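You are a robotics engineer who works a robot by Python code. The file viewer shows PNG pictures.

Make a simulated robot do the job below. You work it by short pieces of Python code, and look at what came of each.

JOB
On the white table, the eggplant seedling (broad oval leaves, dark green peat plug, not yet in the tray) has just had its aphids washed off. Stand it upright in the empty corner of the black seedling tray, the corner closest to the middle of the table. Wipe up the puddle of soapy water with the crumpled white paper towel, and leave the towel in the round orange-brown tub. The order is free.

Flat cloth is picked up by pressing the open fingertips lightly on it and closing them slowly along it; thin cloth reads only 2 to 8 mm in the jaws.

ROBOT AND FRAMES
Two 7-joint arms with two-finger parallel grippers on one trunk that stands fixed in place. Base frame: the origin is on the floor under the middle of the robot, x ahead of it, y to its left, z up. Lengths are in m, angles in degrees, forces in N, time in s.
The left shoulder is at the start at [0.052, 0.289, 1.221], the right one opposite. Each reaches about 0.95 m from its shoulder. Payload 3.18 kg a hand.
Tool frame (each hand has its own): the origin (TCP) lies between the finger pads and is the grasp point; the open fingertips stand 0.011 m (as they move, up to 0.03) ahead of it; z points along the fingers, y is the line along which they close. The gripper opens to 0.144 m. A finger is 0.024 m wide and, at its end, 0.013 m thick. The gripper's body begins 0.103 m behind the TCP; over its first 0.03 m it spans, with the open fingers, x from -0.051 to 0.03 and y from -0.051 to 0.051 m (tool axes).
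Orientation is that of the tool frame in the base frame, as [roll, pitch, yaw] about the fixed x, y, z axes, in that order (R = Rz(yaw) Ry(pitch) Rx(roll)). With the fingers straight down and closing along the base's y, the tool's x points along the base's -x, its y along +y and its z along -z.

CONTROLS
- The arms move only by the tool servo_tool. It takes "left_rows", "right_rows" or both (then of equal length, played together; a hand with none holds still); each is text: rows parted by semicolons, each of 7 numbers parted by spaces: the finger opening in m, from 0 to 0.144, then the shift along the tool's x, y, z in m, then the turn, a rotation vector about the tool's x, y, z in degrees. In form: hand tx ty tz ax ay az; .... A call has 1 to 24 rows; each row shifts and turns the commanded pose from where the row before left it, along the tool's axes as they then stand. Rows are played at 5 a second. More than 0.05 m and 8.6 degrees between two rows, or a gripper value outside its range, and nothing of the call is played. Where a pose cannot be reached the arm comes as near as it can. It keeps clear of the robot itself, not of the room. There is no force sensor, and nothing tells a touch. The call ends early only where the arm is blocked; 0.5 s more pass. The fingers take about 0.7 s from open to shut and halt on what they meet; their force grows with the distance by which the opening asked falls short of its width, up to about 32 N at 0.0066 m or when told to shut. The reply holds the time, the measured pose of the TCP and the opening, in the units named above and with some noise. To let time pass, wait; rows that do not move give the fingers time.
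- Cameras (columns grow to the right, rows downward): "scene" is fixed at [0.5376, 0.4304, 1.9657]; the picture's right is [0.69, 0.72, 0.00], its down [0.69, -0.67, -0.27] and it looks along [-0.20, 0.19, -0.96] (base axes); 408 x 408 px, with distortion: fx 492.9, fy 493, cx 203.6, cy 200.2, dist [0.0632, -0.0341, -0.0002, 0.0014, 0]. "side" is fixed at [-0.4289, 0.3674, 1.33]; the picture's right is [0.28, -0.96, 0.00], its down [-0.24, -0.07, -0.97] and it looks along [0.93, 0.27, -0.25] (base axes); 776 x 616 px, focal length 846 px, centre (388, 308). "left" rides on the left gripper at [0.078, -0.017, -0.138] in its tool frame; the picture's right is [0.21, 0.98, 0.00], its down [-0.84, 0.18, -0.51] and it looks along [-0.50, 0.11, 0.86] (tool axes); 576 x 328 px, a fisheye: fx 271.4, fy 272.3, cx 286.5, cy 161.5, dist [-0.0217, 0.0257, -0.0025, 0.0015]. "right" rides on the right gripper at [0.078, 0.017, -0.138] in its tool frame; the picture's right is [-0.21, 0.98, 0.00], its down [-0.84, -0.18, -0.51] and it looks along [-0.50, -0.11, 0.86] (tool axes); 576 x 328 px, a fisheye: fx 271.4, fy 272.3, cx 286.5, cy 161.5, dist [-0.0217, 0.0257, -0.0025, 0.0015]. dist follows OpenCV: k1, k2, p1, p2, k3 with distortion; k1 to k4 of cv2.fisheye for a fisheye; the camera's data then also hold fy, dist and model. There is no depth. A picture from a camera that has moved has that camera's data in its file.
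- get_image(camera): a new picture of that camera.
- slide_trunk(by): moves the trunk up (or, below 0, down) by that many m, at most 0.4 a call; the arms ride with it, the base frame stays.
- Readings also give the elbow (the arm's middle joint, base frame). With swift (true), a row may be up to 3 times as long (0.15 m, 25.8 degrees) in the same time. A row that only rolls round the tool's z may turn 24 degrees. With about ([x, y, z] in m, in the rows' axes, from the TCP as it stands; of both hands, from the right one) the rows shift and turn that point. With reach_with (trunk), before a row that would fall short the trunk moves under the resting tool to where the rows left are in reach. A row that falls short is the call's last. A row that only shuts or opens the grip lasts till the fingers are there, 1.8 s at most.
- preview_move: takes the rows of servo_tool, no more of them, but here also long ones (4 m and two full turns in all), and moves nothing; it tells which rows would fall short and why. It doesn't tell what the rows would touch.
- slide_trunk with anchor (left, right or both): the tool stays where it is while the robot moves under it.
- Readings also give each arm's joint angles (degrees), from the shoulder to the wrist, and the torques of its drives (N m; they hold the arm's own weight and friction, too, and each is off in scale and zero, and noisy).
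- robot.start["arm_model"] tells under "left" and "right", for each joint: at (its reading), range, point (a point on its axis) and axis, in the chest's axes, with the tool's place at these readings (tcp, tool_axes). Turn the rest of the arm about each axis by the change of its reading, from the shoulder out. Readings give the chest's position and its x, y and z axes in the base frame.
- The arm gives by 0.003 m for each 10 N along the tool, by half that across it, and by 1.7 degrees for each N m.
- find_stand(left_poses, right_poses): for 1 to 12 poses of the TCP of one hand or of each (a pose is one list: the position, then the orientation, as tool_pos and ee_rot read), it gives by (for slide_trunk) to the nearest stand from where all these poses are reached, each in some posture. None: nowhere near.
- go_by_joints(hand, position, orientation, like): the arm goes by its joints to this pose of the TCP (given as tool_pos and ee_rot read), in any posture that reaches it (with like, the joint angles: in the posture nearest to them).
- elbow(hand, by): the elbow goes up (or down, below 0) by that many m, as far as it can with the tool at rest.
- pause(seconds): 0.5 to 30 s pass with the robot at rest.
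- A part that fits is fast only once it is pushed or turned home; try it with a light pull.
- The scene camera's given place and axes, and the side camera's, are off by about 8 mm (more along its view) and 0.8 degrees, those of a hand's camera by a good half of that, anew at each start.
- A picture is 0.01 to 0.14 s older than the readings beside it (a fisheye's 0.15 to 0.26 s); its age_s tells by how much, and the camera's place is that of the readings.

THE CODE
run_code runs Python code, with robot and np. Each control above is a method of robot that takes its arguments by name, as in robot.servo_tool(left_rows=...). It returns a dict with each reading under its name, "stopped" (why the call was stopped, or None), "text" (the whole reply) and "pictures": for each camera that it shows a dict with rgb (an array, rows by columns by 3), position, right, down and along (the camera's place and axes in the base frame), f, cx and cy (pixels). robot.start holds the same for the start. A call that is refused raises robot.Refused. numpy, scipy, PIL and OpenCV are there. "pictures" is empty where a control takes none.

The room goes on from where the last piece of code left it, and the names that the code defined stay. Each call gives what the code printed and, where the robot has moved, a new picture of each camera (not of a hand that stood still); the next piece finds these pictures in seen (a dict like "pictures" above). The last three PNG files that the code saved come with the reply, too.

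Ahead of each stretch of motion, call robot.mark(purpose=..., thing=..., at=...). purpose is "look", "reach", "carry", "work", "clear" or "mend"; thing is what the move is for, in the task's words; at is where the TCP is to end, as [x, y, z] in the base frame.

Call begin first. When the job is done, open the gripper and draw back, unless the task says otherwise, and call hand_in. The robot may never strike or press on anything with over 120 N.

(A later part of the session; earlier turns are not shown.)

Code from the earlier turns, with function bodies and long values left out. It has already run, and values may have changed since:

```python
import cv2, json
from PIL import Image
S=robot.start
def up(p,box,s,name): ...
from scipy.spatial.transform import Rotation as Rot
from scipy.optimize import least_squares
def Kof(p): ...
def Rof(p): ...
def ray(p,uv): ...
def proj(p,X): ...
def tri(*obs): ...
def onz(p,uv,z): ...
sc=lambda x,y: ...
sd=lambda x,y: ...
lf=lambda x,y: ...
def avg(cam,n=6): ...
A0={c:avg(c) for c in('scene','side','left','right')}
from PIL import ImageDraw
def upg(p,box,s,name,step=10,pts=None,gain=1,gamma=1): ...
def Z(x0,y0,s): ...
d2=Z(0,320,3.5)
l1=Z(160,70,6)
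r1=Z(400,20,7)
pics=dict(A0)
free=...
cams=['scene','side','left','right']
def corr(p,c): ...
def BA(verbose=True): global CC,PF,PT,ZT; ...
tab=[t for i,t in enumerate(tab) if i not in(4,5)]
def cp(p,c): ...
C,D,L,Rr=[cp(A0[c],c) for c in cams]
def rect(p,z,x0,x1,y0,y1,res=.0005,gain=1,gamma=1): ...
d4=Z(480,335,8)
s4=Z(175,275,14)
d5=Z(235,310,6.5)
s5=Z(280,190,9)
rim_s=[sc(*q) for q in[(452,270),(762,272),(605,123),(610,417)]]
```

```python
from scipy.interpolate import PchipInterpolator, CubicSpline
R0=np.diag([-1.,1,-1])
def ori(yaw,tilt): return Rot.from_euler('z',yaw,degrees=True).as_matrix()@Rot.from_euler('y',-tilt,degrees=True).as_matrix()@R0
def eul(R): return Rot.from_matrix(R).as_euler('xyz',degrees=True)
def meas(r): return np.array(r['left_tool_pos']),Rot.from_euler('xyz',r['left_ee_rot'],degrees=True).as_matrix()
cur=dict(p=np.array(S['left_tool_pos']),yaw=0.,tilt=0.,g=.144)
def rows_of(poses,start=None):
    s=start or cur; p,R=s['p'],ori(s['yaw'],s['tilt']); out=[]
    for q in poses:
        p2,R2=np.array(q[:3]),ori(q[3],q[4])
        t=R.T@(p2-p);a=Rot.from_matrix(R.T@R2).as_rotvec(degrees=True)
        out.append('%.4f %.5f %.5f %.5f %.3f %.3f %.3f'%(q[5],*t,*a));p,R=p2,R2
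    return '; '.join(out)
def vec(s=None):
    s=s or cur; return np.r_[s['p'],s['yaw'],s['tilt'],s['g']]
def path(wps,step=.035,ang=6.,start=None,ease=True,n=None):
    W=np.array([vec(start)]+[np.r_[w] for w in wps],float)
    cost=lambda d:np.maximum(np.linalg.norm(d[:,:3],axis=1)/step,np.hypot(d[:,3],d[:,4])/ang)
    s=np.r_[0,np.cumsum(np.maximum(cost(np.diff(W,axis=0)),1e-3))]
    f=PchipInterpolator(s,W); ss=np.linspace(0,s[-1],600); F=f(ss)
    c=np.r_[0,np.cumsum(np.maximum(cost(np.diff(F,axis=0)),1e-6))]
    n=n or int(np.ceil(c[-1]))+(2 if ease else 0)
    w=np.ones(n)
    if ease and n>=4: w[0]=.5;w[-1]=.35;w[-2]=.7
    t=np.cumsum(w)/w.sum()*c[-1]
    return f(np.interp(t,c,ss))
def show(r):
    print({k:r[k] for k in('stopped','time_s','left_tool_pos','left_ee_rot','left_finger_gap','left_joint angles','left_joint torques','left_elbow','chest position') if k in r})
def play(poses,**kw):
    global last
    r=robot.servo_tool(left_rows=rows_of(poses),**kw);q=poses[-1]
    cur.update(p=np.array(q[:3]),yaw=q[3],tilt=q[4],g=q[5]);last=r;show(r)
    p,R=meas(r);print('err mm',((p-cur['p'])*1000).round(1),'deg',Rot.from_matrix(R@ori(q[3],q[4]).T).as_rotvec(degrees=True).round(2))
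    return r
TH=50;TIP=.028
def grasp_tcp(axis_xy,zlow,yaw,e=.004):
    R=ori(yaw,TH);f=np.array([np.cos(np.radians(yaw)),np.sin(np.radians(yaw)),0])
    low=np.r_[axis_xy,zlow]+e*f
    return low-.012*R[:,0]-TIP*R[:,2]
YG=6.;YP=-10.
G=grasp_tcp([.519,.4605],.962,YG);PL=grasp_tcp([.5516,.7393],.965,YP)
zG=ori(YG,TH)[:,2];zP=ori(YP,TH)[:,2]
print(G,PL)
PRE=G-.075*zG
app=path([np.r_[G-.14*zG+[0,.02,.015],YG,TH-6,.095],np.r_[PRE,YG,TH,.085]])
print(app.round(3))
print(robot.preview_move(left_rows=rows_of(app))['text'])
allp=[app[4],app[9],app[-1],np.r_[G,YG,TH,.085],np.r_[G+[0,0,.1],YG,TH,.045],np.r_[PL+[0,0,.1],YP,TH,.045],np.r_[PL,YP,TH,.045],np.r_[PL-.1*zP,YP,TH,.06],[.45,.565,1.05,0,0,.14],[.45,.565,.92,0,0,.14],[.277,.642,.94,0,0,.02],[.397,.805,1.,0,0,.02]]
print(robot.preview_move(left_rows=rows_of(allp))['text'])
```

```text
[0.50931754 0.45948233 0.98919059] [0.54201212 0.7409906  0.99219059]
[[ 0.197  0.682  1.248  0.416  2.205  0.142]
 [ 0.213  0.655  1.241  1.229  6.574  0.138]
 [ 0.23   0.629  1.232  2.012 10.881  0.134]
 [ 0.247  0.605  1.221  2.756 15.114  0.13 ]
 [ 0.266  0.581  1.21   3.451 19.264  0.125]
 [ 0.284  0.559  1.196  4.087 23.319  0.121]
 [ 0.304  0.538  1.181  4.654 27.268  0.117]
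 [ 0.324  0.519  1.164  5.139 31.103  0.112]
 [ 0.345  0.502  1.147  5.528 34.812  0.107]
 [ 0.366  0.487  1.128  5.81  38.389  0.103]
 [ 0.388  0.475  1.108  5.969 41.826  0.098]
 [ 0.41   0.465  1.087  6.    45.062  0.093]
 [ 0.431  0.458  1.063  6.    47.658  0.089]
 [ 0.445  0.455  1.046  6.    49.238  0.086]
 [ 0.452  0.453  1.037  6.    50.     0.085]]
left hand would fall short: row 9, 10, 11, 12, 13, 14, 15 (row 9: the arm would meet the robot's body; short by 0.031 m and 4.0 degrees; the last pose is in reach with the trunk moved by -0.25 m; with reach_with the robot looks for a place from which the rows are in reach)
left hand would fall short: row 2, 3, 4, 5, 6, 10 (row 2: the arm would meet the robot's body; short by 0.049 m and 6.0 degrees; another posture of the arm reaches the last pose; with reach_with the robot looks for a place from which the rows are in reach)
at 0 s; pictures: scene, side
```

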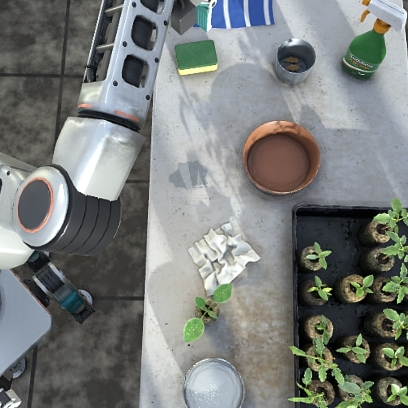

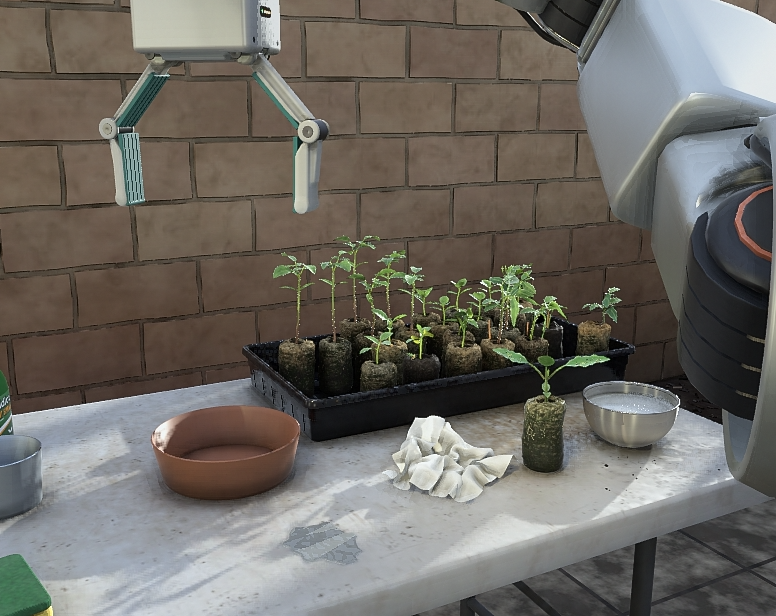

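```python
AM=S['arm_model']['left'];q0=np.array(AM['at']);PTS=np.array(AM['point']);AX=np.array(AM['axis']);AX/=np.linalg.norm(AX,axis=1)[:,None];RG=np.array(AM['range'])
CP=np.array(S['chest position']);CA=np.array(S['chest axes']).T
def fk(q,dz=0):
    R=np.eye(3);t=np.zeros(3);J=[]
    for i in range(7):
        J.append(R@PTS[i]+t)
        Ri=Rot.from_rotvec(AX[i]*np.radians(q[i]-q0[i])).as_matrix()
        t=t+R@(PTS[i]-Ri@PTS[i]);R=R@Ri
    p=R@np.array(AM['tcp'])+t;Rt=R@np.array(AM['tool_axes']).T
    w=lambda x:CA@x+CP+[0,0,dz]
    return w(p),CA@Rt,np.array([w(j) for j in J])
print(fk(q0))
def ik(p,R,qi,dz=0,w=.0005):
    def res(q):
        a,B,_=fk(q,dz);return np.r_[(a-p)*10,Rot.from_matrix(B@R.T).as_rotvec()*2,w*np.radians(q-qi)*10]
    o=least_squares(res,np.clip(qi,RG[:,0]+1,RG[:,1]-1),bounds=(RG[:,0],RG[:,1]));return o.x,np.linalg.norm(o.fun[:6])
q=q0.copy()
for a in list(app)+allp[3:]:
    q,e=ik(np.array(a[:3]),ori(a[3],a[4]),q);J=fk(q)[2];print(q.round(0),round(e,3),'elbow',J[3].round(2),'wrist',J[5].round(2))
```

```text
(array([0.18712881, 0.6959    , 1.2502334 ]), array([[-0.99992883, -0.00010113, -0.00009999],
       [-0.0001    ,  1.        , -0.0001    ],
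       [ 0.00009999, -0.00009885, -0.99992883]]), array([[0.052098  , 0.2164    , 1.221572  ],
       [0.052098  , 0.2894    , 1.221572  ],
       [0.14223201, 0.3167    , 1.27694606],
       [0.33900735, 0.4073    , 1.41460679],
       [0.30675294, 0.5071    , 1.45377569],
       [0.18718935, 0.696     , 1.50114023],
       [0.18716229, 0.696     , 1.44613889]]))
[122.  12.  63. 100.  12. 128.  12.] 0.0 elbow [0.34 0.39 1.42] wrist [0.19 0.68 1.5 ]
[122.   8.  64. 106.  13. 129.  11.] 0.0 elbow [0.35 0.37 1.42] wrist [0.18 0.65 1.49]
[121.   4.  64. 112.  15. 130.  11.] 0.0 elbow [0.36 0.35 1.42] wrist [0.18 0.63 1.48]
[120.   1.  65. 118.  18. 131.  10.] 0.0 elbow [0.36 0.32 1.41] wrist [0.18 0.6  1.46]
[118.  -3.  65. 124.  20. 132.  10.] 0.0 elbow [0.37 0.3  1.4 ] wrist [0.18 0.58 1.45]
[117.  -7.  66. 129.  24. 134.   9.] 0.0 elbow [0.37 0.27 1.39] wrist [0.19 0.55 1.43]
[114. -10.  67. 134.  28. 135.   9.] 0.0 elbow [0.38 0.25 1.38] wrist [0.19 0.53 1.4 ]
[111. -14.  69. 139.  32. 137.   8.] 0.0 elbow [0.39 0.23 1.36] wrist [0.2  0.51 1.38]
[107. -17.  71. 143.  38. 140.   8.] 0.0 elbow [0.39 0.21 1.33] wrist [0.2  0.49 1.35]
[ 96. -18.  68. 144.  27. 164.  -7.] 0.088 elbow [0.41 0.21 1.27] wrist [0.22 0.48 1.33]
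[ 92. -20.  72. 144.  36. 164.  -2.] 0.173 elbow [0.4  0.19 1.24] wrist [0.24 0.48 1.31]
[ 87. -23.  74. 144.  47. 164.   3.] 0.218 elbow [0.4  0.17 1.21] wrist [0.25 0.47 1.28]
[ 85. -23.  81. 144.  58. 164.   3.] 0.251 elbow [0.4  0.18 1.19] wrist [0.25 0.48 1.24]
[ 83. -23.  87. 144.  66. 164.   3.] 0.28 elbow [0.4  0.18 1.18] wrist [0.25 0.48 1.21]
[ 83. -23.  89. 144.  69. 164.   2.] 0.299 elbow [0.4  0.18 1.17] wrist [0.25 0.48 1.2 ]
[ 37. -23.  52. 137. 123. 136.  75.] 0.0 elbow [0.27 0.17 0.95] wrist [0.32 0.44 1.15]
[ 58. -23.  52. 139.  80. 164.  42.] 0.0 elbow [0.35 0.17 1.05] wrist [0.32 0.44 1.25]
[ 71.  24.  68.  81.  98. 163.  27.] 0.0 elbow [0.36 0.46 1.12] wrist [0.35 0.77 1.25]
[ 68.  20.  81.  81. 111. 142.  34.] 0.0 elbow [0.36 0.44 1.1 ] wrist [0.35 0.77 1.15]
[ 92.  24.  91.  88.  74. 148.   7.] 0.0 elbow [0.37 0.46 1.23] wrist [0.28 0.79 1.22]
[ 83. -11.  69. 102.  37. 144.  34.] 0.0 elbow [0.41 0.25 1.18] wrist [0.45 0.57 1.3 ]
[ 63. -10.  67. 103.  57. 145.  40.] 0.0 elbow [0.38 0.25 1.06] wrist [0.45 0.57 1.17]
[ 71.   3.  82. 117.  53. 136.  13.] 0.0 elbow [0.39 0.34 1.1 ] wrist [0.28 0.64 1.19]
[ 76.  28.  70.  66.  60. 139.  39.] 0.0 elbow [0.35 0.48 1.16] wrist [0.4  0.81 1.25]
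at 0 s; pictures: none, as the robot has not moved
```

```python
rng=np.random.default_rng(0)
def swivel(J):
    s,e,w=J[1],J[3],J[5];n=(w-s)/np.linalg.norm(w-s);a=np.array([0,0,1.])-n*n[2];a/=np.linalg.norm(a);b=np.cross(a,n)
    return np.degrees(np.arctan2((e-s)@b,(e-s)@a))   # 0 up, +90 left/out
def sols(a,N=60):
    out=[]
    for i in range(N):
        qi=rng.uniform(RG[:,0],RG[:,1]);q,e=ik(np.array(a[:3]),ori(a[3],a[4]),qi,w=1e-4)
        if e<.003: out.append((swivel(fk(q)[2]),q))
    out.sort(key=lambda t:(t[1][5]>0,t[0]));return out
print('start swivel',swivel(fk(q0)[2]))
for nm,a in[('G',allp[3]),('PL',allp[6]),('towel',allp[9]),('puddle',allp[10])]:
    print(nm);ls=None
    for s,q in sols(a):
        if ls is None or abs(s-ls)>12: print('  ',round(s),q.round(0),fk(q)[2][3].round(2));ls=s
```

```text
start swivel -77.74012117331678
G
   -177 [  13.    4.   30.  137.   63. -130.   32.] [0.16 0.33 0.87]
   -138 [  37.  -23.   52.  137.   46. -136.   -2.] [0.27 0.17 0.95]
   -25 [ 135.   -1.  147.  137.  -15.  -69. -133.] [0.33 0.3  1.46]
   18 [-28. 147. -19. 137.  -0. -48. 171.] [0.22 0.5  1.47]
   77 [ 12.  95. -29. 137.  46. -61.  94.] [0.07 0.65 1.25]
   110 [-14.  66.  12. 137.  59. -81.  71.] [0.05 0.62 1.08]
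   162 [   5.   21.   23.  137.   65. -118.   44.] [0.11 0.43 0.89]
   -138 [ 37. -23.  52. 137. 123. 136.  75.] [0.27 0.17 0.95]
   -25 [135.  -2. 147. 137. 127.  69.   9.] [0.33 0.3  1.46]
   165 [  6.  18.  24. 137. 164. 120. 141.] [0.11 0.42 0.88]
PL
   -135 [  56.   23.   71.   81.   62. -144.  -20.] [0.32 0.46 1.04]
   -94 [  82.   19.   94.   81.   13. -131.  -58.] [0.38 0.44 1.17]
   -31 [ -58.  147.  -53.   81.  -59.  -81. -103.] [0.31 0.51 1.36]
   -4 [ -42.  136.  -42.   81.  -87.  -59. -110.] [0.24 0.56 1.39]
   24 [ 154.   58.  147.   81. -123.  -39. -102.] [0.15 0.61 1.37]
   41 [ -14.  113.  -30.   81. -153.  -32.  -86.] [0.11 0.63 1.34]
   92 [ 133.   99. -135.   81.  127.  -50.  -27.] [0.04 0.65 1.18]
   106 [-22.  73.  32.  81. 117. -61. -20.] [0.04 0.64 1.13]
   118 [-10.  67.  30.  81. 110. -71. -15.] [0.05 0.63 1.09]
   132 [ -0.  60.  32.  81. 104. -82. -12.] [0.08 0.61 1.05]
   147 [  9.  52.  36.  81.  99. -95. -10.] [0.11 0.59 1.02]
   173 [  24.   40.   46.   81.   90. -116.   -8.] [0.18 0.54 0.99]
   -164 [ 38.  31.  56.  81. 164. 132.  73.] [0.25 0.5  0.99]
   -111 [ 71.  19.  84.  81. 107. 140.  31.] [0.37 0.44 1.11]
   -54 [108.  26. 116.  81.  83. 100.  27.] [0.36 0.47 1.3 ]
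   -31 [-58. 147. -53.  81.  75.  81.  30.] [0.31 0.51 1.36]
   -15 [132.  40. 134.  81.  67.  67.  35.] [0.27 0.54 1.38]
   5 [143.  49. 142.  81.  55.  52.  43.] [0.21 0.58 1.39]
   28 [-23. 120. -32.  81.  31.  37.  61.] [0.14 0.61 1.36]
   60 [  8. 103. -36.  81. -29.  33. 105.] [0.07 0.65 1.29]
   75 [ 54.  97. -70.  81. -56.  39. 120.] [0.05 0.65 1.24]
   95 [-39.  79.  40.  81. -84.  53. 127.] [0.04 0.65 1.17]
   114 [ -14.   69.   31.   81. -104.   67.  126.] [0.05 0.64 1.1 ]
   170 [  22.   41.   45.   81. -164.  114.   97.] [0.17 0.54 0.99]
towel
   -121 [  64.  -10.   68.  103.  -10. -143.  -27.] [0.38 0.25 1.07]
   -103 [  76.  -14.   82.  103.  -37. -120.  -46.] [0.4  0.23 1.14]
   -67 [103. -10. 112. 103. -76. -81. -65.] [0.41 0.25 1.29]
   -26 [ 128.    8.  140.  103. -124.  -45.  -58.] [0.35 0.36 1.42]
   39 [-31. 127.  -5. 103. 135. -54.  24.] [0.19 0.58 1.39]
   55 [-31. 115.   6. 103. 126. -69.  35.] [0.16 0.62 1.34]
   74 [ 133.   79. -147.  103.  120.  -88.   45.] [0.13 0.64 1.26]
   87 [  75.   83.  -81.  103.  118. -101.   51.] [0.12 0.65 1.21]
   100 [  29.   77.  -26.  103.  118. -116.   57.] [0.12 0.64 1.15]
   -131 [ 56.  -7.  60. 103.  48. 164.  28.] [0.36 0.27 1.03]
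   -100 [ 79. -14.  85. 103.  62. 116.  54.] [0.41 0.23 1.15]
   -57 [110.  -7. 120. 103.  55.  71.  74.] [0.4  0.27 1.33]
   -34 [124.   4. 136. 103.  41.  50.  91.] [0.37 0.34 1.4 ]
   -15 [133.  15. 147. 103.  18.  38. 113.] [0.33 0.4  1.44]
   12 [-37. 147. -19. 103. -32.  37. 154.] [0.26 0.5  1.44]
   79 [ -59.   99.   48.  103. -116.   92.  172.] [0.13 0.65 1.24]
   92 [  49.   82.  -52.  103. -130.  107.  165.] [0.12 0.65 1.18]
   131 [ 18.  54.   4. 103. 164. 164. 115.] [0.14 0.59 1.03]
puddle
   -125 [  60.    5.   75.  117.    7. -164.  -38.] [0.36 0.35 1.04]
   -99 [  81.    2.   89.  117.  -42. -118.  -79.] [0.41 0.33 1.16]
   -83 [ 94.   3.  97. 117. -60. -98. -90.] [0.41 0.34 1.24]
   10 [-15. 143. -49. 117. 164. -30. -29.] [0.15 0.53 1.48]
   51 [ 25. 121. -56. 117. 124. -64.  18.] [-0.    0.61  1.38]
   70 [ 55. 114. -72. 117. 120. -83.  28.] [-0.04  0.63  1.3 ]
   86 [  87.  113.  -93.  117.  120. -101.   36.] [-0.06  0.64  1.23]
   99 [ -66.   65.   70.  117.  122. -118.   43.] [-0.06  0.63  1.16]
   119 [ -35.   57.   54.  117.  132. -149.   60.] [-0.04  0.61  1.07]
   -118 [ 66.   4.  79. 117.  49. 146.   6.] [0.38 0.34 1.07]
   -104 [ 77.   2.  86. 117.  57. 125.  18.] [0.4  0.33 1.14]
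   -74 [101.   4. 102. 117.  60.  88.  35.] [0.41 0.34 1.28]
   -31 [134.  17. 121. 117.  45.  44.  63.] [0.31 0.42 1.44]
   -1 [157.  32. 129. 117.  -5.  28. 113.] [0.19 0.5  1.49]
   12 [166.  38. 131. 117. -35.  31. 138.] [0.14 0.53 1.48]
   31 [  3. 131. -50. 117. -68.  44. 158.] [0.06 0.58 1.45]
   52 [ 27. 121. -57. 117. -92.  65. 163.] [-0.    0.62  1.38]
   66 [  48.  115.  -68.  117. -105.   79.  161.] [-0.04  0.63  1.32]
   86 [  89.  113.  -94.  117. -124.  102.  153.] [-0.06  0.64  1.22]
   116 [ 142.  122. -124.  117. -164.  144.  123.] [-0.04  0.61  1.08]
at 0 s; pictures: none, as the robot has not moved
```

```python
def leaf(b,t,hw,n=9):
    b,t=np.array(b),np.array(t);d=t-b;s=np.cross(d,[0,0,1]);s/=np.linalg.norm(s)
    return [b+d*a+s*hw*k*np.sqrt(max(0,1-(2*a-1)**2)) for a in np.linspace(0,1,n) for k in(-1,-.5,0,.5,1)]
plant=np.array(leaf([.5162,.482,1.029],[.5155,.5235,1.040],.016)+leaf([.5214,.4414,1.028],[.5303,.3926,1.0366],.018)+leaf([.5098,.4617,1.028],[.4877,.4601,1.043],.009)+leaf([.52,.461,.995],[.5407,.4643,.998],.005)+leaf([.516,.461,.995],[.497,.457,.998],.005))
def boxd(P,c,h): return np.linalg.norm(np.maximum(np.abs(P-c)-h,0),axis=1)
def gclear(P,p,R,g):
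    Q=(P-p)@R;Q2=Q.copy();Q2[:,1]=abs(Q2[:,1])
    d=[boxd(Q2,[0,g/2+.0065,TIP-.028],[.012,.0065,.028]),boxd(Q2,[0,g/2+.011,TIP-.062],[.015,.01,.009]),boxd(Q2,[0,g/2+.011,-.07],[.012,.009,.033]),boxd(Q,[-.01,0,-.14],[.041,.051,.037])]
    return np.min(d)
def gt(axis_xy,zlow,yaw,th,e=.004):
    R=ori(yaw,th);f=np.array([np.cos(np.radians(yaw)),np.sin(np.radians(yaw)),0])
    e=e if th>35 else -.012*np.cos(np.radians(th))*(35-th)/35+e*th/35
    return np.r_[axis_xy,zlow]+e*f-.012*R[:,0]-TIP*R[:,2]
for th in(15,25,35,42,50,58):
    print(th,[(y,round(1000*gclear(plant,gt([.519,.4605],.962,y,th),ori(y,th),.048))) for y in(-110,-95,-84,-70,-55,-40,-25,-10,6,20,35,50,65,80,96,110)])
for th,y in[(50,6),(50,-10),(58,-20),(42,6),(45,0),(25,-84),(35,-84),(25,96),(35,96),(50,20)]:
    g=gt([.519,.4605],.962,y,th);z=ori(y,th)[:,2]
    ps=[[.38,.62,1.17,y/2,th*.2,.1],np.r_[g-.06*z+[0,0,.01],y,th,.08],np.r_[g,y,th,.08],np.r_[g+[0,0,.09],y,th,.045]]
    print(th,y,robot.preview_move(left_rows=rows_of(ps))['text'])
```

```text
15 [(-110, 0), (-95, 0), (-84, 0), (-70, 0), (-55, 0), (-40, 0), (-25, 0), (-10, 0), (6, 0), (20, 0), (35, 0), (50, 0), (65, 0), (80, 0), (96, 0), (110, 1)]
25 [(-110, 0), (-95, 1), (-84, 1), (-70, 0), (-55, 0), (-40, 0), (-25, 0), (-10, 0), (6, 0), (20, 0), (35, 0), (50, 0), (65, 0), (80, 0), (96, 2), (110, 2)]
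35 [(-110, 0), (-95, 2), (-84, 2), (-70, 0), (-55, 0), (-40, 0), (-25, 0), (-10, 0), (6, 0), (20, 0), (35, 0), (50, 0), (65, 0), (80, 0), (96, 2), (110, 0)]
42 [(-110, 0), (-95, 3), (-84, 2), (-70, 0), (-55, 0), (-40, 0), (-25, 0), (-10, 0), (6, 5), (20, 0), (35, 0), (50, 0), (65, 0), (80, 0), (96, 2), (110, 0)]
50 [(-110, 0), (-95, 3), (-84, 2), (-70, 0), (-55, 0), (-40, 1), (-25, 5), (-10, 9), (6, 13), (20, 7), (35, 3), (50, 0), (65, 0), (80, 0), (96, 2), (110, 0)]
58 [(-110, 5), (-95, 3), (-84, 4), (-70, 3), (-55, 4), (-40, 7), (-25, 10), (-10, 15), (6, 19), (20, 16), (35, 12), (50, 8), (65, 5), (80, 3), (96, 4), (110, 3)]
50 6 left hand would fall short: row 2, 3, 4 (row 2: the arm would meet the robot's body; short by 0.136 m and 24.0 degrees; another posture of the arm reaches the last pose; with reach_with the robot looks for a place from which the rows are in reach)
50 -10 left hand would fall short: row 2, 3, 4 (row 2: the arm would meet the robot's body; short by 0.073 m and 14.0 degrees; another posture of the arm reaches the last pose; with reach_with the robot looks for a place from which the rows are in reach)
58 -20 every row is in reach
42 6 left hand would fall short: row 2, 3, 4 (row 2: the arm would meet the robot's body; short by 0.135 m and 20.0 degrees; another posture of the arm reaches the last pose; with reach_with the robot looks for a place from which the rows are in reach)
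45 0 left hand would fall short: row 2, 3, 4 (row 2: the arm would meet the robot's body; short by 0.101 m and 16.0 degrees; another posture of the arm reaches the last pose; with reach_with the robot looks for a place from which the rows are in reach)
25 -84 left hand would fall short: row 4 (row 4: the arm would meet the robot's body; short by 0.031 m and 0.0 degrees; another posture of the arm reaches the last pose; with reach_with the robot looks for a place from which the rows are in reach)
35 -84 every row is in reach
25 96 left hand would fall short: row 2, 3, 4 (row 2: the arm would meet the robot's body; short by 0.185 m and 37.0 degrees; another posture of the arm reaches the last pose; with reach_with the robot looks for a place from which the rows are in reach)
35 96 left hand would fall short: row 2, 3, 4 (row 2: the arm would meet the robot's body; short by 0.196 m and 40.0 degrees; the last pose is in reach with the trunk moved by -0.05 m; with reach_with the robot looks for a place from which the rows are in reach)
50 20 left hand would fall short: row 2, 3, 4 (row 2: the arm would meet the robot's body; short by 0.151 m and 26.0 degrees; another posture of the arm reaches the last pose; with reach_with the robot looks for a place from which the rows are in reach)
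at 0 s; pictures: scene, side
```

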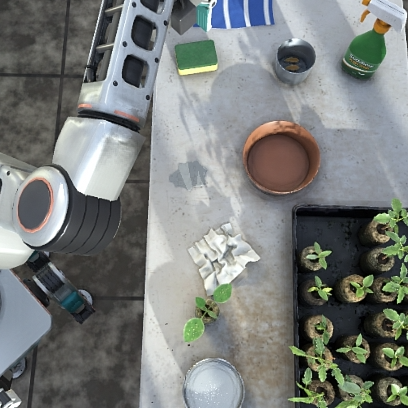

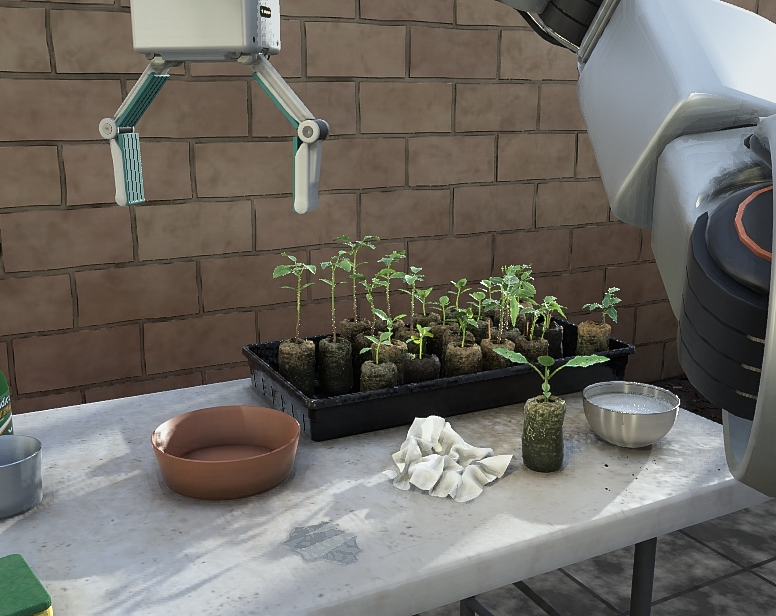

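```python
for th,y in[(55,-18),(55,-22),(55,-26),(52,-22),(58,-15)]:
    g=gt([.519,.4605],.962,y,th);pl=gt([.5516,.7393],.965,y,th);z=ori(y,th)[:,2]
    ps=[[.33,.64,1.16,y/2,th*.35,.11],np.r_[g-.11*z+[0,.01,.015],y,th-5,.09],np.r_[g-.07*z,y,th,.08],np.r_[g,y,th,.08],np.r_[g+[0,0.005,.09],y,th,.045],np.r_[(g+pl)/2+[-.03,0,.11],y,th,.045],np.r_[pl+[0,0,.1],y,th,.045],np.r_[pl,y,th,.045],np.r_[pl-.08*z,y,th,.06],[.45,.565,1.05,0,0,.14],[.45,.565,.92,0,0,.14],[.277,.642,.94,0,0,.02],[.397,.805,1.,0,0,.02]]
    print(th,y,round(1000*gclear(plant,g,ori(y,th),.048)),robot.preview_move(left_rows=rows_of(ps))['text'])
    if (th,y)==(55,-22):
        q=q0.copy()
        for a in ps:
            q,e=ik(np.array(a[:3]),ori(a[3],a[4]),q);J=fk(q)[2];print('   ',q.round(0),round(e,3),'elbow',J[3].round(2),'wrist',J[5].round(2))
```

```text
55 -18 12 left hand would fall short: row 2, 4, 5, 11 (row 2: the arm would meet the robot's body; short by 0.022 m and 4.0 degrees; another posture of the arm reaches the last pose; with reach_with the robot looks for a place from which the rows are in reach)
55 -22 11 left hand would fall short: row 11 (row 11: the arm would meet the robot's body; short by 0.065 m and 0.0 degrees; another posture of the arm reaches the last pose; with reach_with the robot looks for a place from which the rows are in reach)
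    [114.   4.  76. 110.  32. 131.   6.] 0.0 elbow [0.38 0.35 1.37] wrist [0.25 0.66 1.4 ]
    [115.  -2. 104. 131.  55. 137. -19.] 0.0 elbow [0.39 0.31 1.37] wrist [0.25 0.58 1.23]
    [110.  -3. 112. 131.  64. 139. -22.] 0.0 elbow [0.4  0.3  1.33] wrist [0.26 0.56 1.17]
    [100. -11. 114. 125.  80. 138. -10.] 0.0 elbow [0.41 0.25 1.27] wrist [0.32 0.54 1.13]
    [111. -13. 106. 127.  68. 138.  -5.] 0.0 elbow [0.4  0.24 1.34] wrist [0.32 0.55 1.22]
    [113.   8. 102. 107.  59. 138.  -5.] 0.0 elbow [0.38 0.37 1.35] wrist [0.3  0.68 1.24]
    [104.  28.  99.  70.  73. 134.  15.] 0.0 elbow [0.35 0.49 1.29] wrist [0.35 0.82 1.23]
    [ 94.  30. 108.  68.  83. 127.  14.] 0.0 elbow [0.35 0.5  1.23] wrist [0.35 0.82 1.13]
    [103.  35. 105.  71.  68. 133.   6.] 0.0 elbow [0.33 0.52 1.27] wrist [0.29 0.85 1.18]
    [ 88. -12.  75. 102.  41. 132.  42.] 0.0 elbow [0.41 0.24 1.21] wrist [0.45 0.57 1.3 ]
    [ 71. -13.  76. 103.  61. 129.  48.] 0.0 elbow [0.39 0.24 1.11] wrist [0.45 0.57 1.17]
    [ 78.   2.  87. 117.  57. 122.  20.] 0.0 elbow [0.41 0.33 1.15] wrist [0.28 0.64 1.19]
    [ 83.  26.  77.  66.  58. 128.  45.] 0.0 elbow [0.36 0.48 1.19] wrist [0.4  0.81 1.25]
55 -26 10 left hand would fall short: row 11 (row 11: the arm would meet the robot's body; short by 0.054 m and 0.0 degrees; another posture of the arm reaches the last pose; with reach_with the robot looks for a place from which the rows are in reach)
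52 -22 8 left hand would fall short: row 2, 4, 5, 11 (row 2: the arm would meet the robot's body; short by 0.01 m and 2.0 degrees; another posture of the arm reaches the last pose; with reach_with the robot looks for a place from which the rows are in reach)
58 -15 13 left hand would fall short: row 2, 4, 5, 6, 11 (row 2: the arm would meet the robot's body; short by 0.034 m and 6.0 degrees; another posture of the arm reaches the last pose; with reach_with the robot looks for a place from which the rows are in reach)
at 0 s; pictures: scene, side
```

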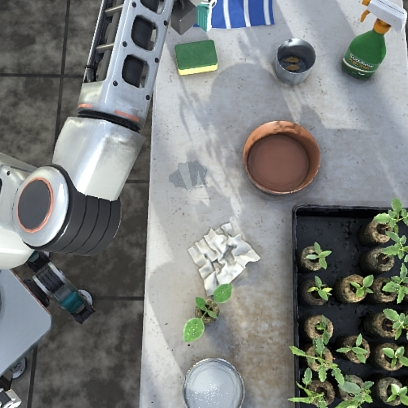

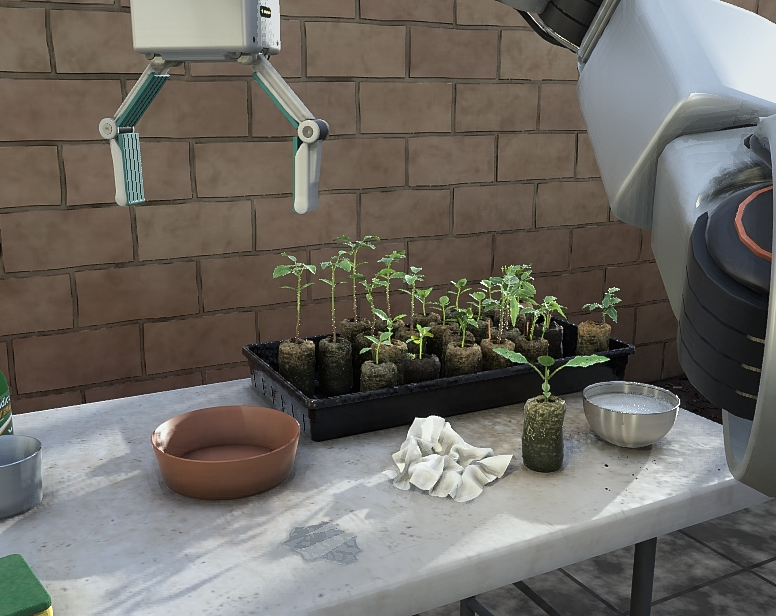

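```python
TH=55;Y=-24.
G=gt([.519,.4605],.962,Y,TH);RG_=ori(Y,TH);zG=RG_[:,2]
PRE=G-.065*zG
print([round(1000*gclear(plant,G-s*zG,RG_,g)) for s in(0,.02,.04,.06) for g in(.08,.06)])
app=path([[.31,.635,1.165,Y*.6,TH*.5,.115],np.r_[G-.115*zG+[0,.008,.008],Y,TH-2,.088],np.r_[PRE,Y,TH,.08]],step=.04,ang=6.5)
print(app.round(3))
t=robot.preview_move(left_rows=rows_of(app))['text'];print(t)
if 'every row' in t:
    robot.mark(purpose='reach',thing='eggplant seedling',at=[float(v) for v in G])
    play(app)
```

```text
[13, 11, 11, 10, 14, 13, 14, 13]
[[  0.2     0.693   1.244  -1.466   2.516   0.141]
 [  0.222   0.685   1.229  -4.347   7.576   0.136]
 [  0.245   0.675   1.214  -7.145  12.683   0.131]
 [  0.267   0.662   1.198  -9.838  17.846   0.125]
 [  0.291   0.648   1.18  -12.396  23.077   0.12 ]
 [  0.314   0.632   1.162 -14.785  28.387   0.114]
 [  0.335   0.613   1.144 -17.087  33.736   0.109]
 [  0.354   0.59    1.127 -19.335  39.107   0.104]
 [  0.373   0.566   1.109 -21.386  44.268   0.1  ]
 [  0.392   0.542   1.091 -22.979  48.705   0.095]
 [  0.412   0.52    1.071 -23.894  52.039   0.09 ]
 [  0.435   0.502   1.049 -24.     53.939   0.085]
 [  0.451   0.492   1.033 -24.     54.769   0.082]
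 [  0.459   0.487   1.025 -24.     55.      0.08 ]]
every row is in reach
{'stopped': None, 'time_s': 3.6, 'left_tool_pos': [0.4577, 0.4866, 1.0242], 'left_ee_rot': [-179.9, 54.9, 156.0], 'left_finger_gap': 0.0803, 'left_joint angles': [112.6, -0.8, 114.8, 128.6, 65.3, 133.9, -20.2], 'left_joint torques': [15.22, -2.32, -6.93, -2.73, 0.74, 1.01, 0.08], 'left_elbow': [0.3972, 0.3111, 1.3478], 'chest position': [0.0321, 0.0008, 1.2218]}
err mm [-1.6 -0.5 -1. ] deg [-0.01  0.11 -0.08]
at 4 s; pictures: scene, left, side
```

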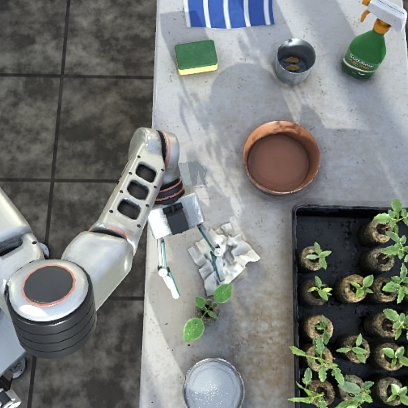

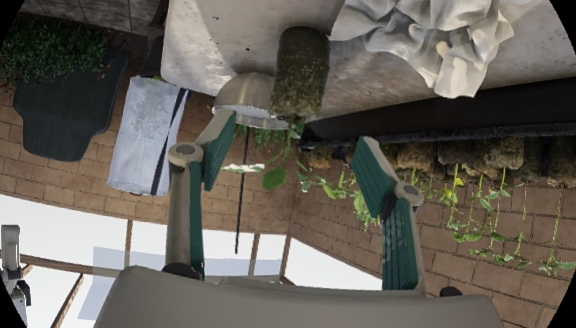

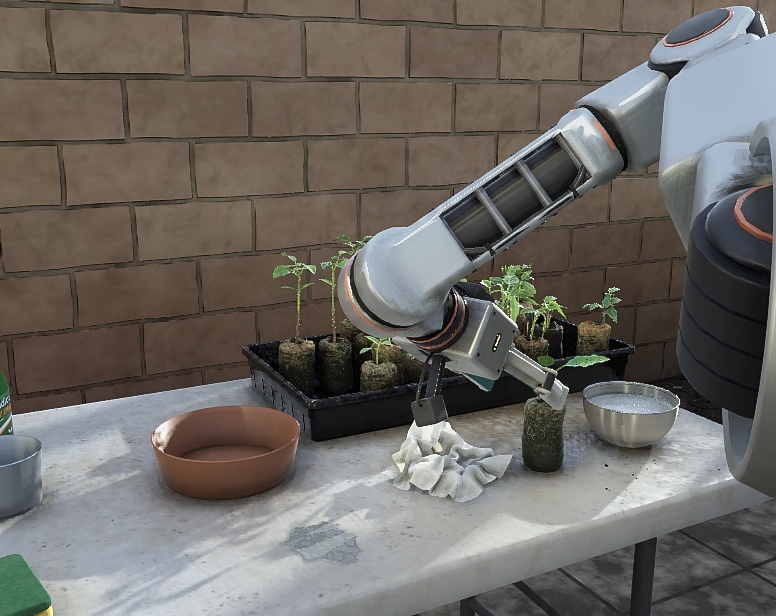

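```python
A1={c:avg(c,5) for c in('scene','side','left')}
p1,R1=meas(last)
def cyl(c,z0,z1,r,n=16): 
    a=np.linspace(0,2*np.pi,n,endpoint=False);return [[c[0]+r*np.cos(t),c[1]+r*np.sin(t),z] for t in a for z in(z0,z1)]
def tipsW(p,R,g,tip): return [p+R@[sx*.0117,sy*g/2,tip] for sx in(-1,1) for sy in(-1,1)]
M=cyl([.519,.4605],ZT,.983,.024)+tipsW(p1,R1,.08,.025)
upg(A1['left'],(190,0,430,220),5.5,'a.png',10,proj(cp(A1['left'],'left'),M),gamma=.7)
upg(A1['side'],(400,320,640,490),5.5,'b.png',10,proj(cp(A1['side'],'side'),M))
upg(A1['scene'],(140,190,270,350),7,'c.png',10,proj(cp(A1['scene'],'scene'),M))
```

```text
at 4 s; pictures: a.png, b.png, c.png
```

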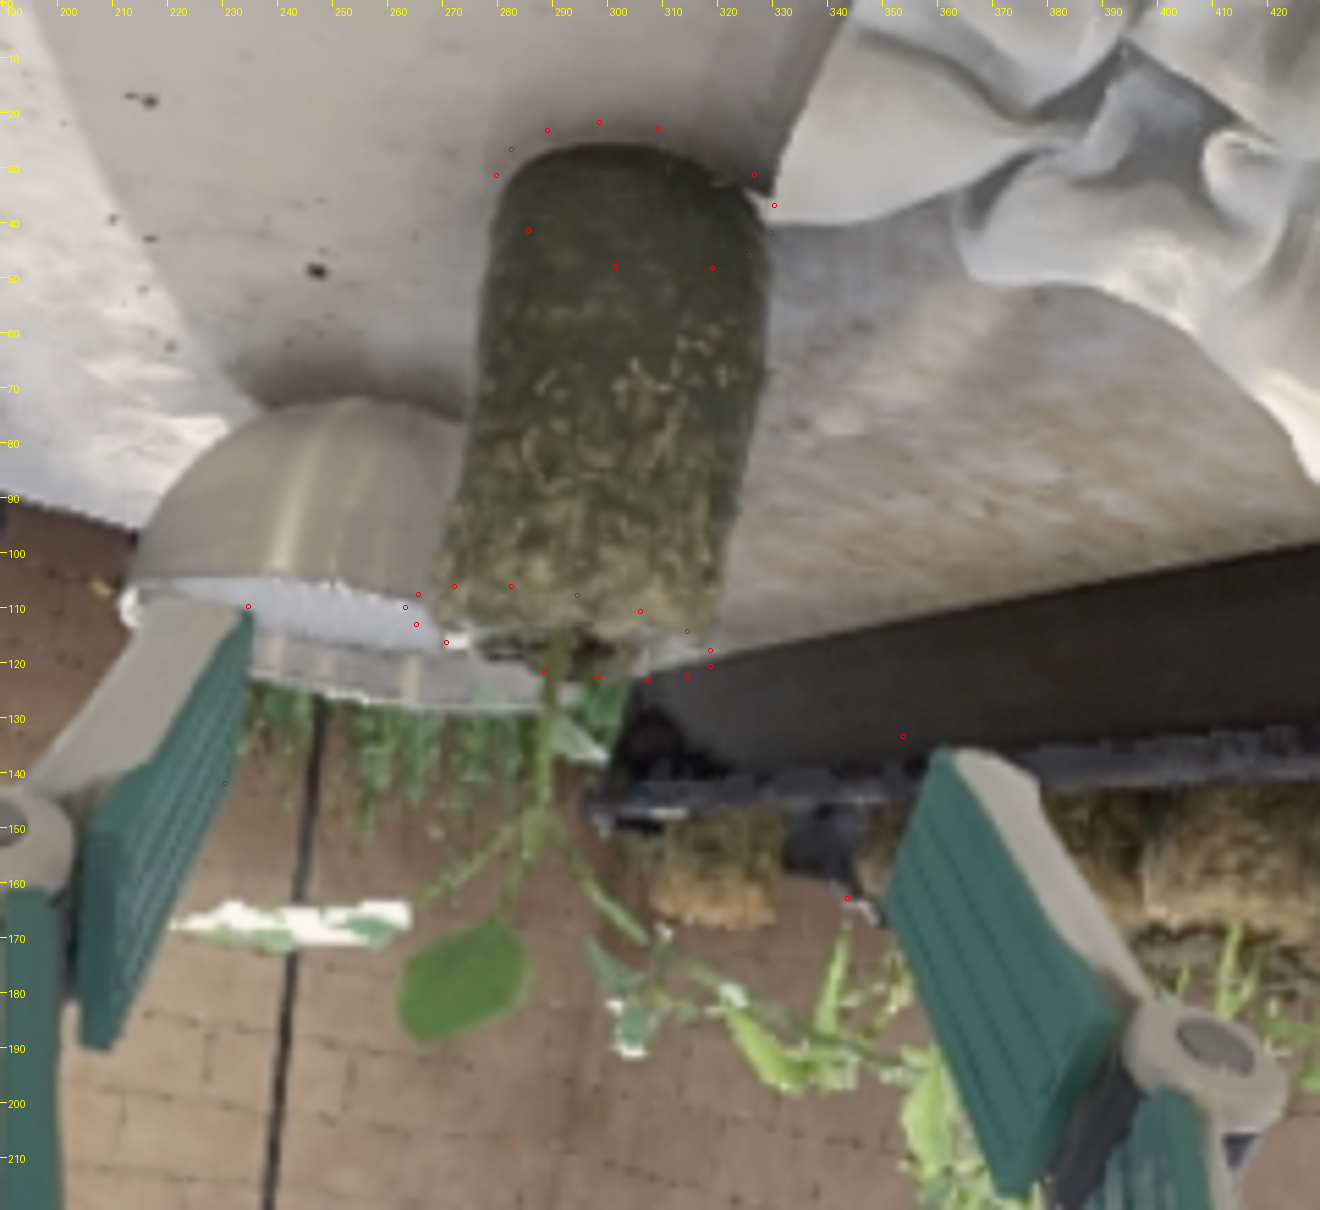

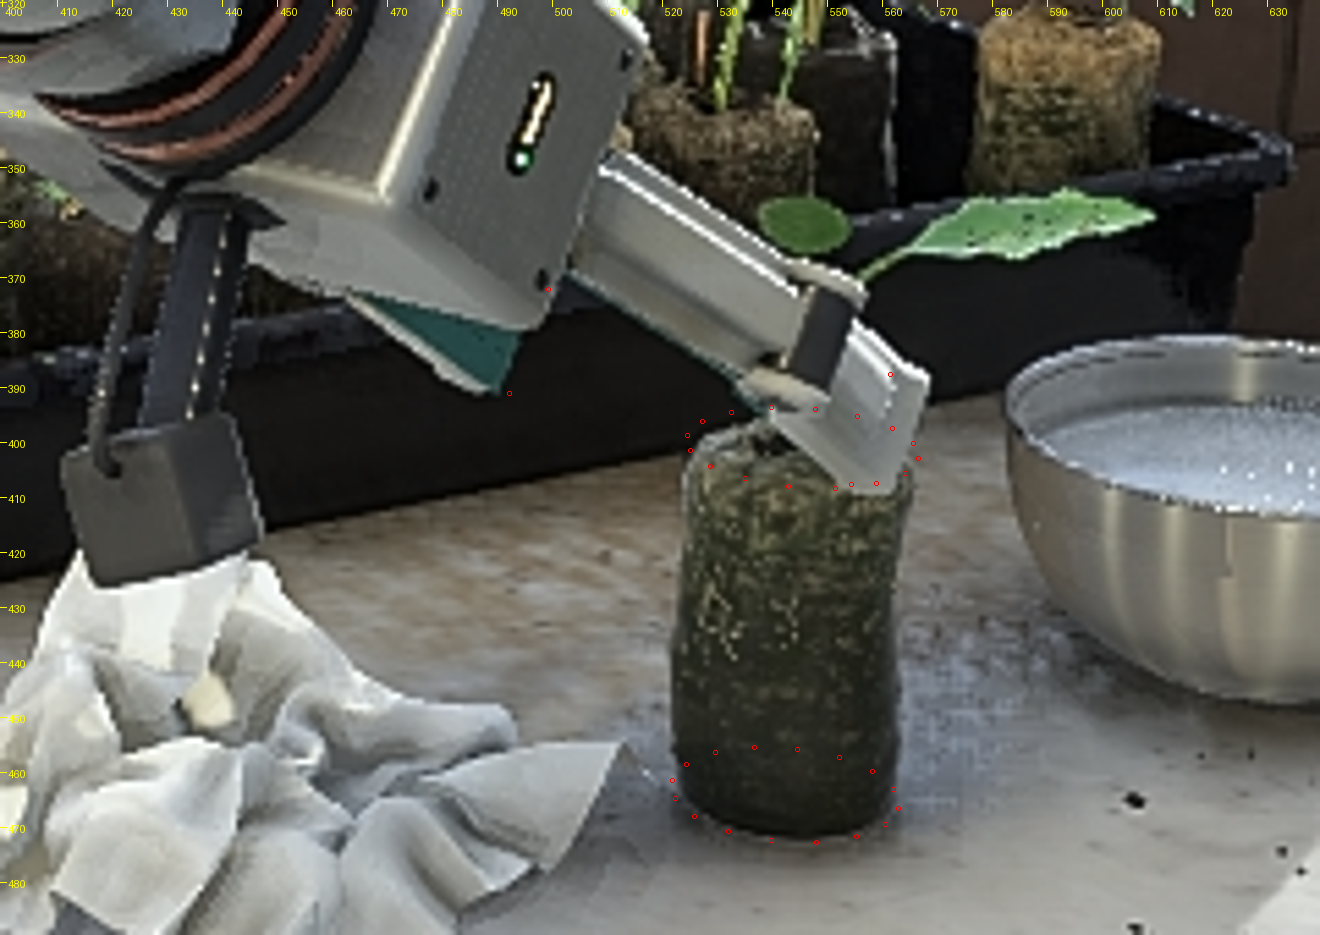

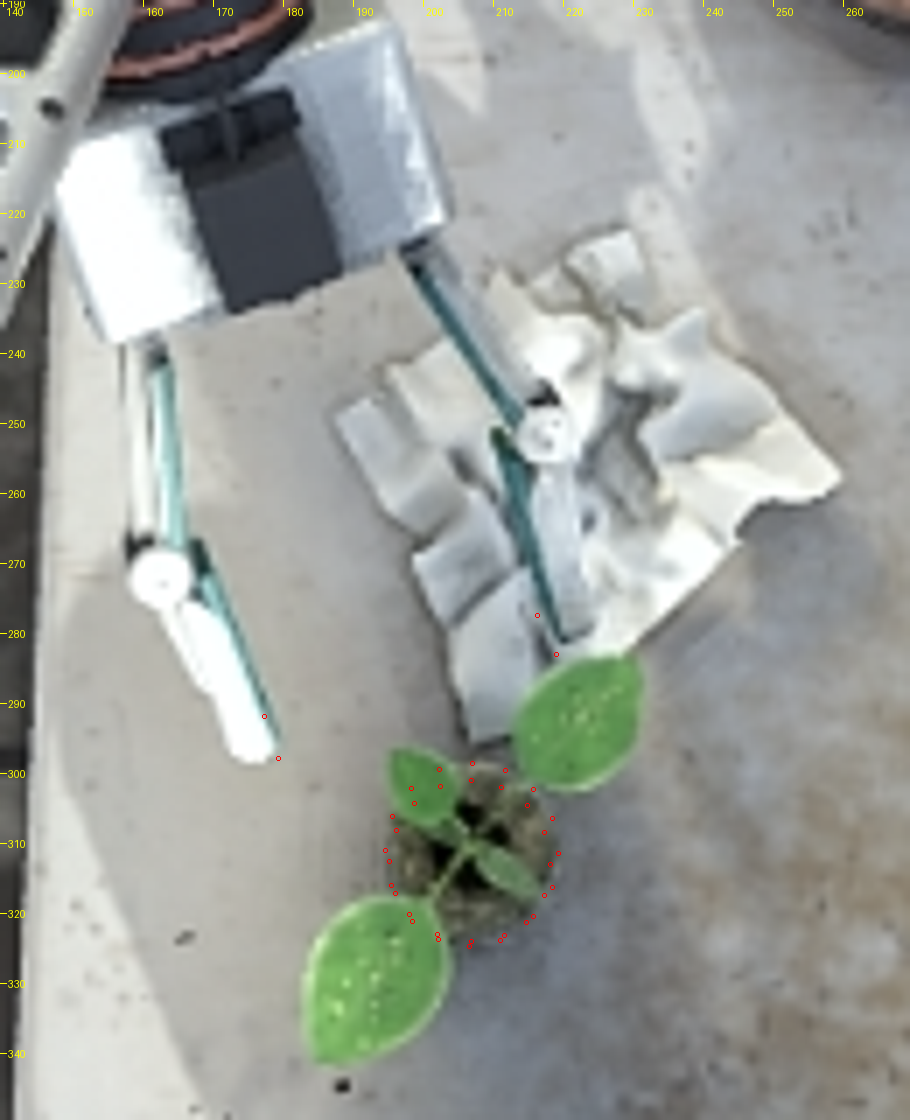

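```python
def mpose(n=8):
    rs=[robot.get_image(camera='scene') for _ in range(n)]
    return np.mean([r['left_tool_pos'] for r in rs],0),Rot.from_matrix([meas(r)[1] for r in rs]).mean().as_matrix(),np.mean([r['left_finger_gap'] for r in rs]),np.std([r['left_tool_pos'] for r in rs],0)
print(mpose())
l4=Z(190,0,5.5)
pics['left_1']=A1['left']
tab[0]['left_1']=l4(318,271);tab[1]['left_1']=l4(150,101);tab[3]['left_1']=l4(150,238)
tab[3].pop('right',None);tab[5].pop('side',None)
free.append({'scene':s4(450,508),'side':d4(525,520),'right':r1(862,665),'left_1':l4(560,645)})
free[4]['left_1']=l4(170,925)
BA()
```

```text
Traceback (most recent call last):
  File "code17", line 5, in <module>
    print(mpose())
          ~~~~~^^
  File "code17", line 4, in mpose
    return np.mean([r['left_tool_pos'] for r in rs],0),Rot.from_matrix([meas(r)[1] for r in rs]).mean().as_matrix(),np.mean([r['left_finger_gap'] for r in rs]),np.std([r['left_tool_pos'] for r in rs],0)
                    ~^^^^^^^^^^^^^^^^^
KeyError: 'left_tool_pos'
at 4 s; pictures: none, as the robot has not moved
```

```python
CO=np.array([.078,-.017,-.138])
def mpos():
    R=ori(cur['yaw'],cur['tilt']);P=[robot.get_image(camera='left')['pictures']['left']['position'] for _ in range(6)]
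    return np.mean(P,0)-R@CO,np.std(P,0)
print(mpos(),cur['p'],A0['left']['position']-ori(0,0)@CO)
l4=Z(190,0,5.5)
pics['left_1']=A1['left']
tab[0]['left_1']=l4(318,271);tab[1]['left_1']=l4(150,101);tab[3]['left_1']=l4(150,238)
tab[3].pop('right',None);tab[5].pop('side',None)
free.append({'scene':s4(450,508),'side':d4(525,520),'right':r1(862,665),'left_1':l4(560,645)})
free[4]['left_1']=l4(170,925)
BA()
```

```text
(array([0.4583555 , 0.48855457, 1.02444031]), array([0., 0., 0.])) [0.45934711 0.48705918 1.02517243] [0.1876 0.6939 1.2503]
table z 0.9038751577235038 0.0011956990507112765 [0.0117364 0.010463 ]
[-0.2  0.4 -0.1  0.1  0.1  0.1  0.2 -0.4  0.9 -0.1 -0.  -0.4 -0.1  0.2 -0.4 -0.5 -0.2 -0.1 -0.1  0.2 -0.1  0.5 -0.2 -0.  -0.2 -0.2 -0.1  0.2  0.5
  0.3  0.  -0.5  0.   0.1  0.1 -0.   0.3  0.2  0.  -0.3 -6.4 -0.7 -0.   2.9  0.1 -0.3  0.3  0.   0.2  0.   1.5 -3.7  1.   0.1 -0.   0.   0.   0.
 -0.7  1.  -0.7 -0.1 -0.1  0.3 -0.3 -0.  -0.1 -0.  -0.3 -0.   0.5  0.7  0.  -0.1  0.5  0.6  0.6  0.  -0.5 -0.6  0.   0.4  0.5  0.3  0.1 -0.3  0.3
  0.1  0.1 -0.2 -0.5 -0.1 -0.3  0.2  0.2 -0.5  0.5  1.1 -0.4 -1.6  0.4  0.3  0.2 -0.3  1.7  0.7 -0.4 -0.5 -1.7  0.4  0.2 -0.7 -0.4 -0.  -0.   0.8
  0.4 -0.6 -0.1  0.3]
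scene [ 2.4  5.6 -3.5] [-0.79  0.19  0.15]
side [ 0.8 -1.6 13.6] [ 0.33 -0.2  -0.24]
left [-4.7  1.2  0.9] [-0.2 -0.1 -0. ]
right [-0.1  2.3  1.7] [-0.17 -0.04  0.09]
[[0.542  0.389 ]
 [0.4794 0.3853]
 [0.3317 0.5721]
 [0.5252 0.3581]
 [0.151  1.0326]
 [0.1351 0.8325]
 [0.1919 0.899 ]
 [0.1534 0.9356]] [[0.5203 0.6167 0.9456]
 [0.4954 0.4914 0.9234]
 [0.1423 1.0575 0.9081]
 [0.5183 0.524  1.0405]
 [0.534  0.3929 1.0368]
 [0.5209 0.4607 0.9846]] [0.00205761 0.00135425 0.00174996 0.00135457 0.00141503 0.00095179]
at 4 s; pictures: none, as the robot has not moved
```

```python
cur['p']=np.array([.458,.4874,1.0244]);TIP=.026
PLUG=np.array([.5205,.4607])
G=gt(PLUG,.9615,Y,TH,e=.005);print(G)
ps=list(path([np.r_[G,Y,TH,.07]],step=.022))
ps+=[np.r_[G,Y,TH,g] for g in(.060,.052,.0425,.0425)]
print(np.array(ps).round(3))
t=robot.preview_move(left_rows=rows_of(ps))['text'];print(t)
if 'every row' in t:
    robot.mark(purpose='reach',thing='eggplant seedling',at=[float(v) for v in G])
    play(ps)
```

```text
[0.51189894 0.46452944 0.98624281]
[[  0.464   0.485   1.02  -24.     55.      0.079]
 [  0.476   0.48    1.012 -24.     55.      0.077]
 [  0.488   0.475   1.003 -24.     55.      0.075]
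 [  0.499   0.47    0.995 -24.     55.      0.072]
 [  0.508   0.466   0.989 -24.     55.      0.071]
 [  0.512   0.465   0.986 -24.     55.      0.07 ]
 [  0.512   0.465   0.986 -24.     55.      0.06 ]
 [  0.512   0.465   0.986 -24.     55.      0.052]
 [  0.512   0.465   0.986 -24.     55.      0.042]
 [  0.512   0.465   0.986 -24.     55.      0.042]]
every row is in reach
{'stopped': None, 'time_s': 6.6, 'left_tool_pos': [0.5132, 0.464, 0.9861], 'left_ee_rot': [-179.7, 55.0, 156.2], 'left_finger_gap': 0.0464, 'left_joint angles': [102.7, -8.9, 116.2, 123.5, 78.9, 134.5, -10.4], 'left_joint torques': [16.59, -1.27, -8.75, -2.03, 0.78, 0.96, 0.13], 'left_elbow': [0.4115, 0.2605, 1.2813], 'chest position': [0.0321, 0.0008, 1.2218]}
err mm [ 1.3 -0.5 -0.1] deg [-0.16  0.07 -0.05]
at 7 s; pictures: scene, left, side
```

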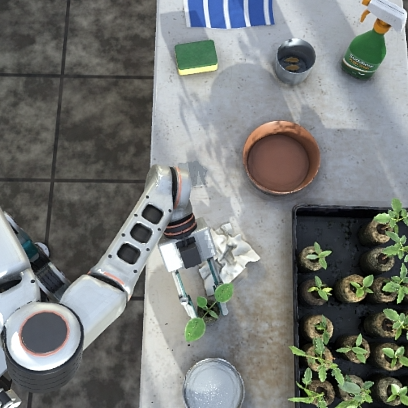

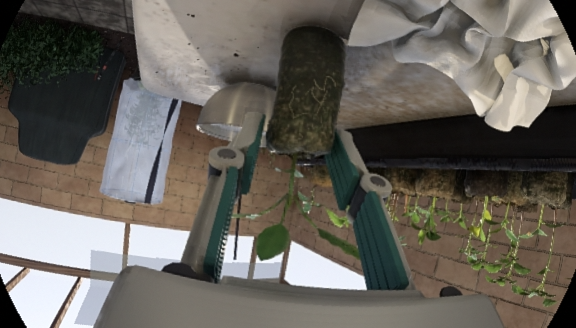

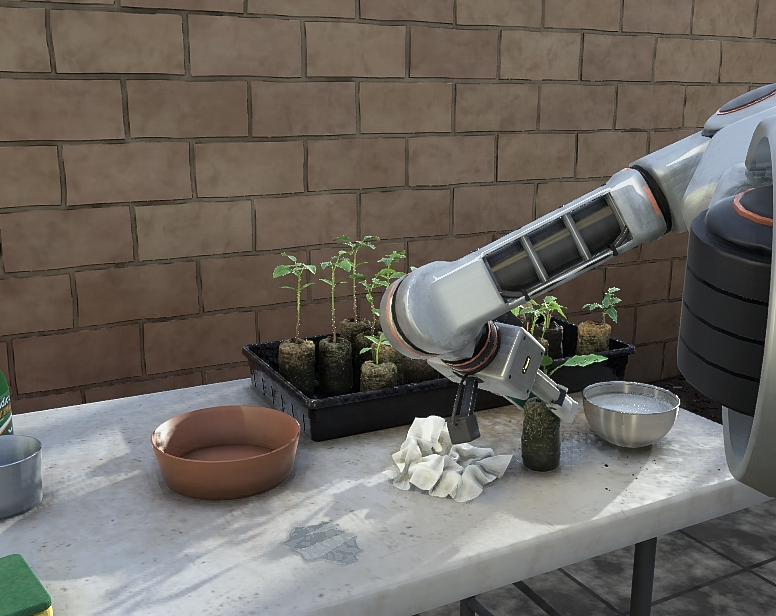

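```python
A2={c:avg(c,5) for c in('scene','side','left')}
p2,R2=cur['p'],ori(Y,TH)
M=cyl(PLUG,ZT,.983,.0235)+tipsW(p2,R2,.0464,.026)
upg(A2['left'],(190,0,430,280),4.5,'a.png',10,proj(cp(A2['left'],'left'),M),gamma=.7)
upg(A2['side'],(430,320,640,490),6,'b.png',10,proj(cp(A2['side'],'side'),M))
upg(A2['scene'],(150,230,260,350),9,'c.png',10,proj(cp(A2['scene'],'scene'),M))
```

```text
at 7 s; pictures: a.png, b.png, c.png
```

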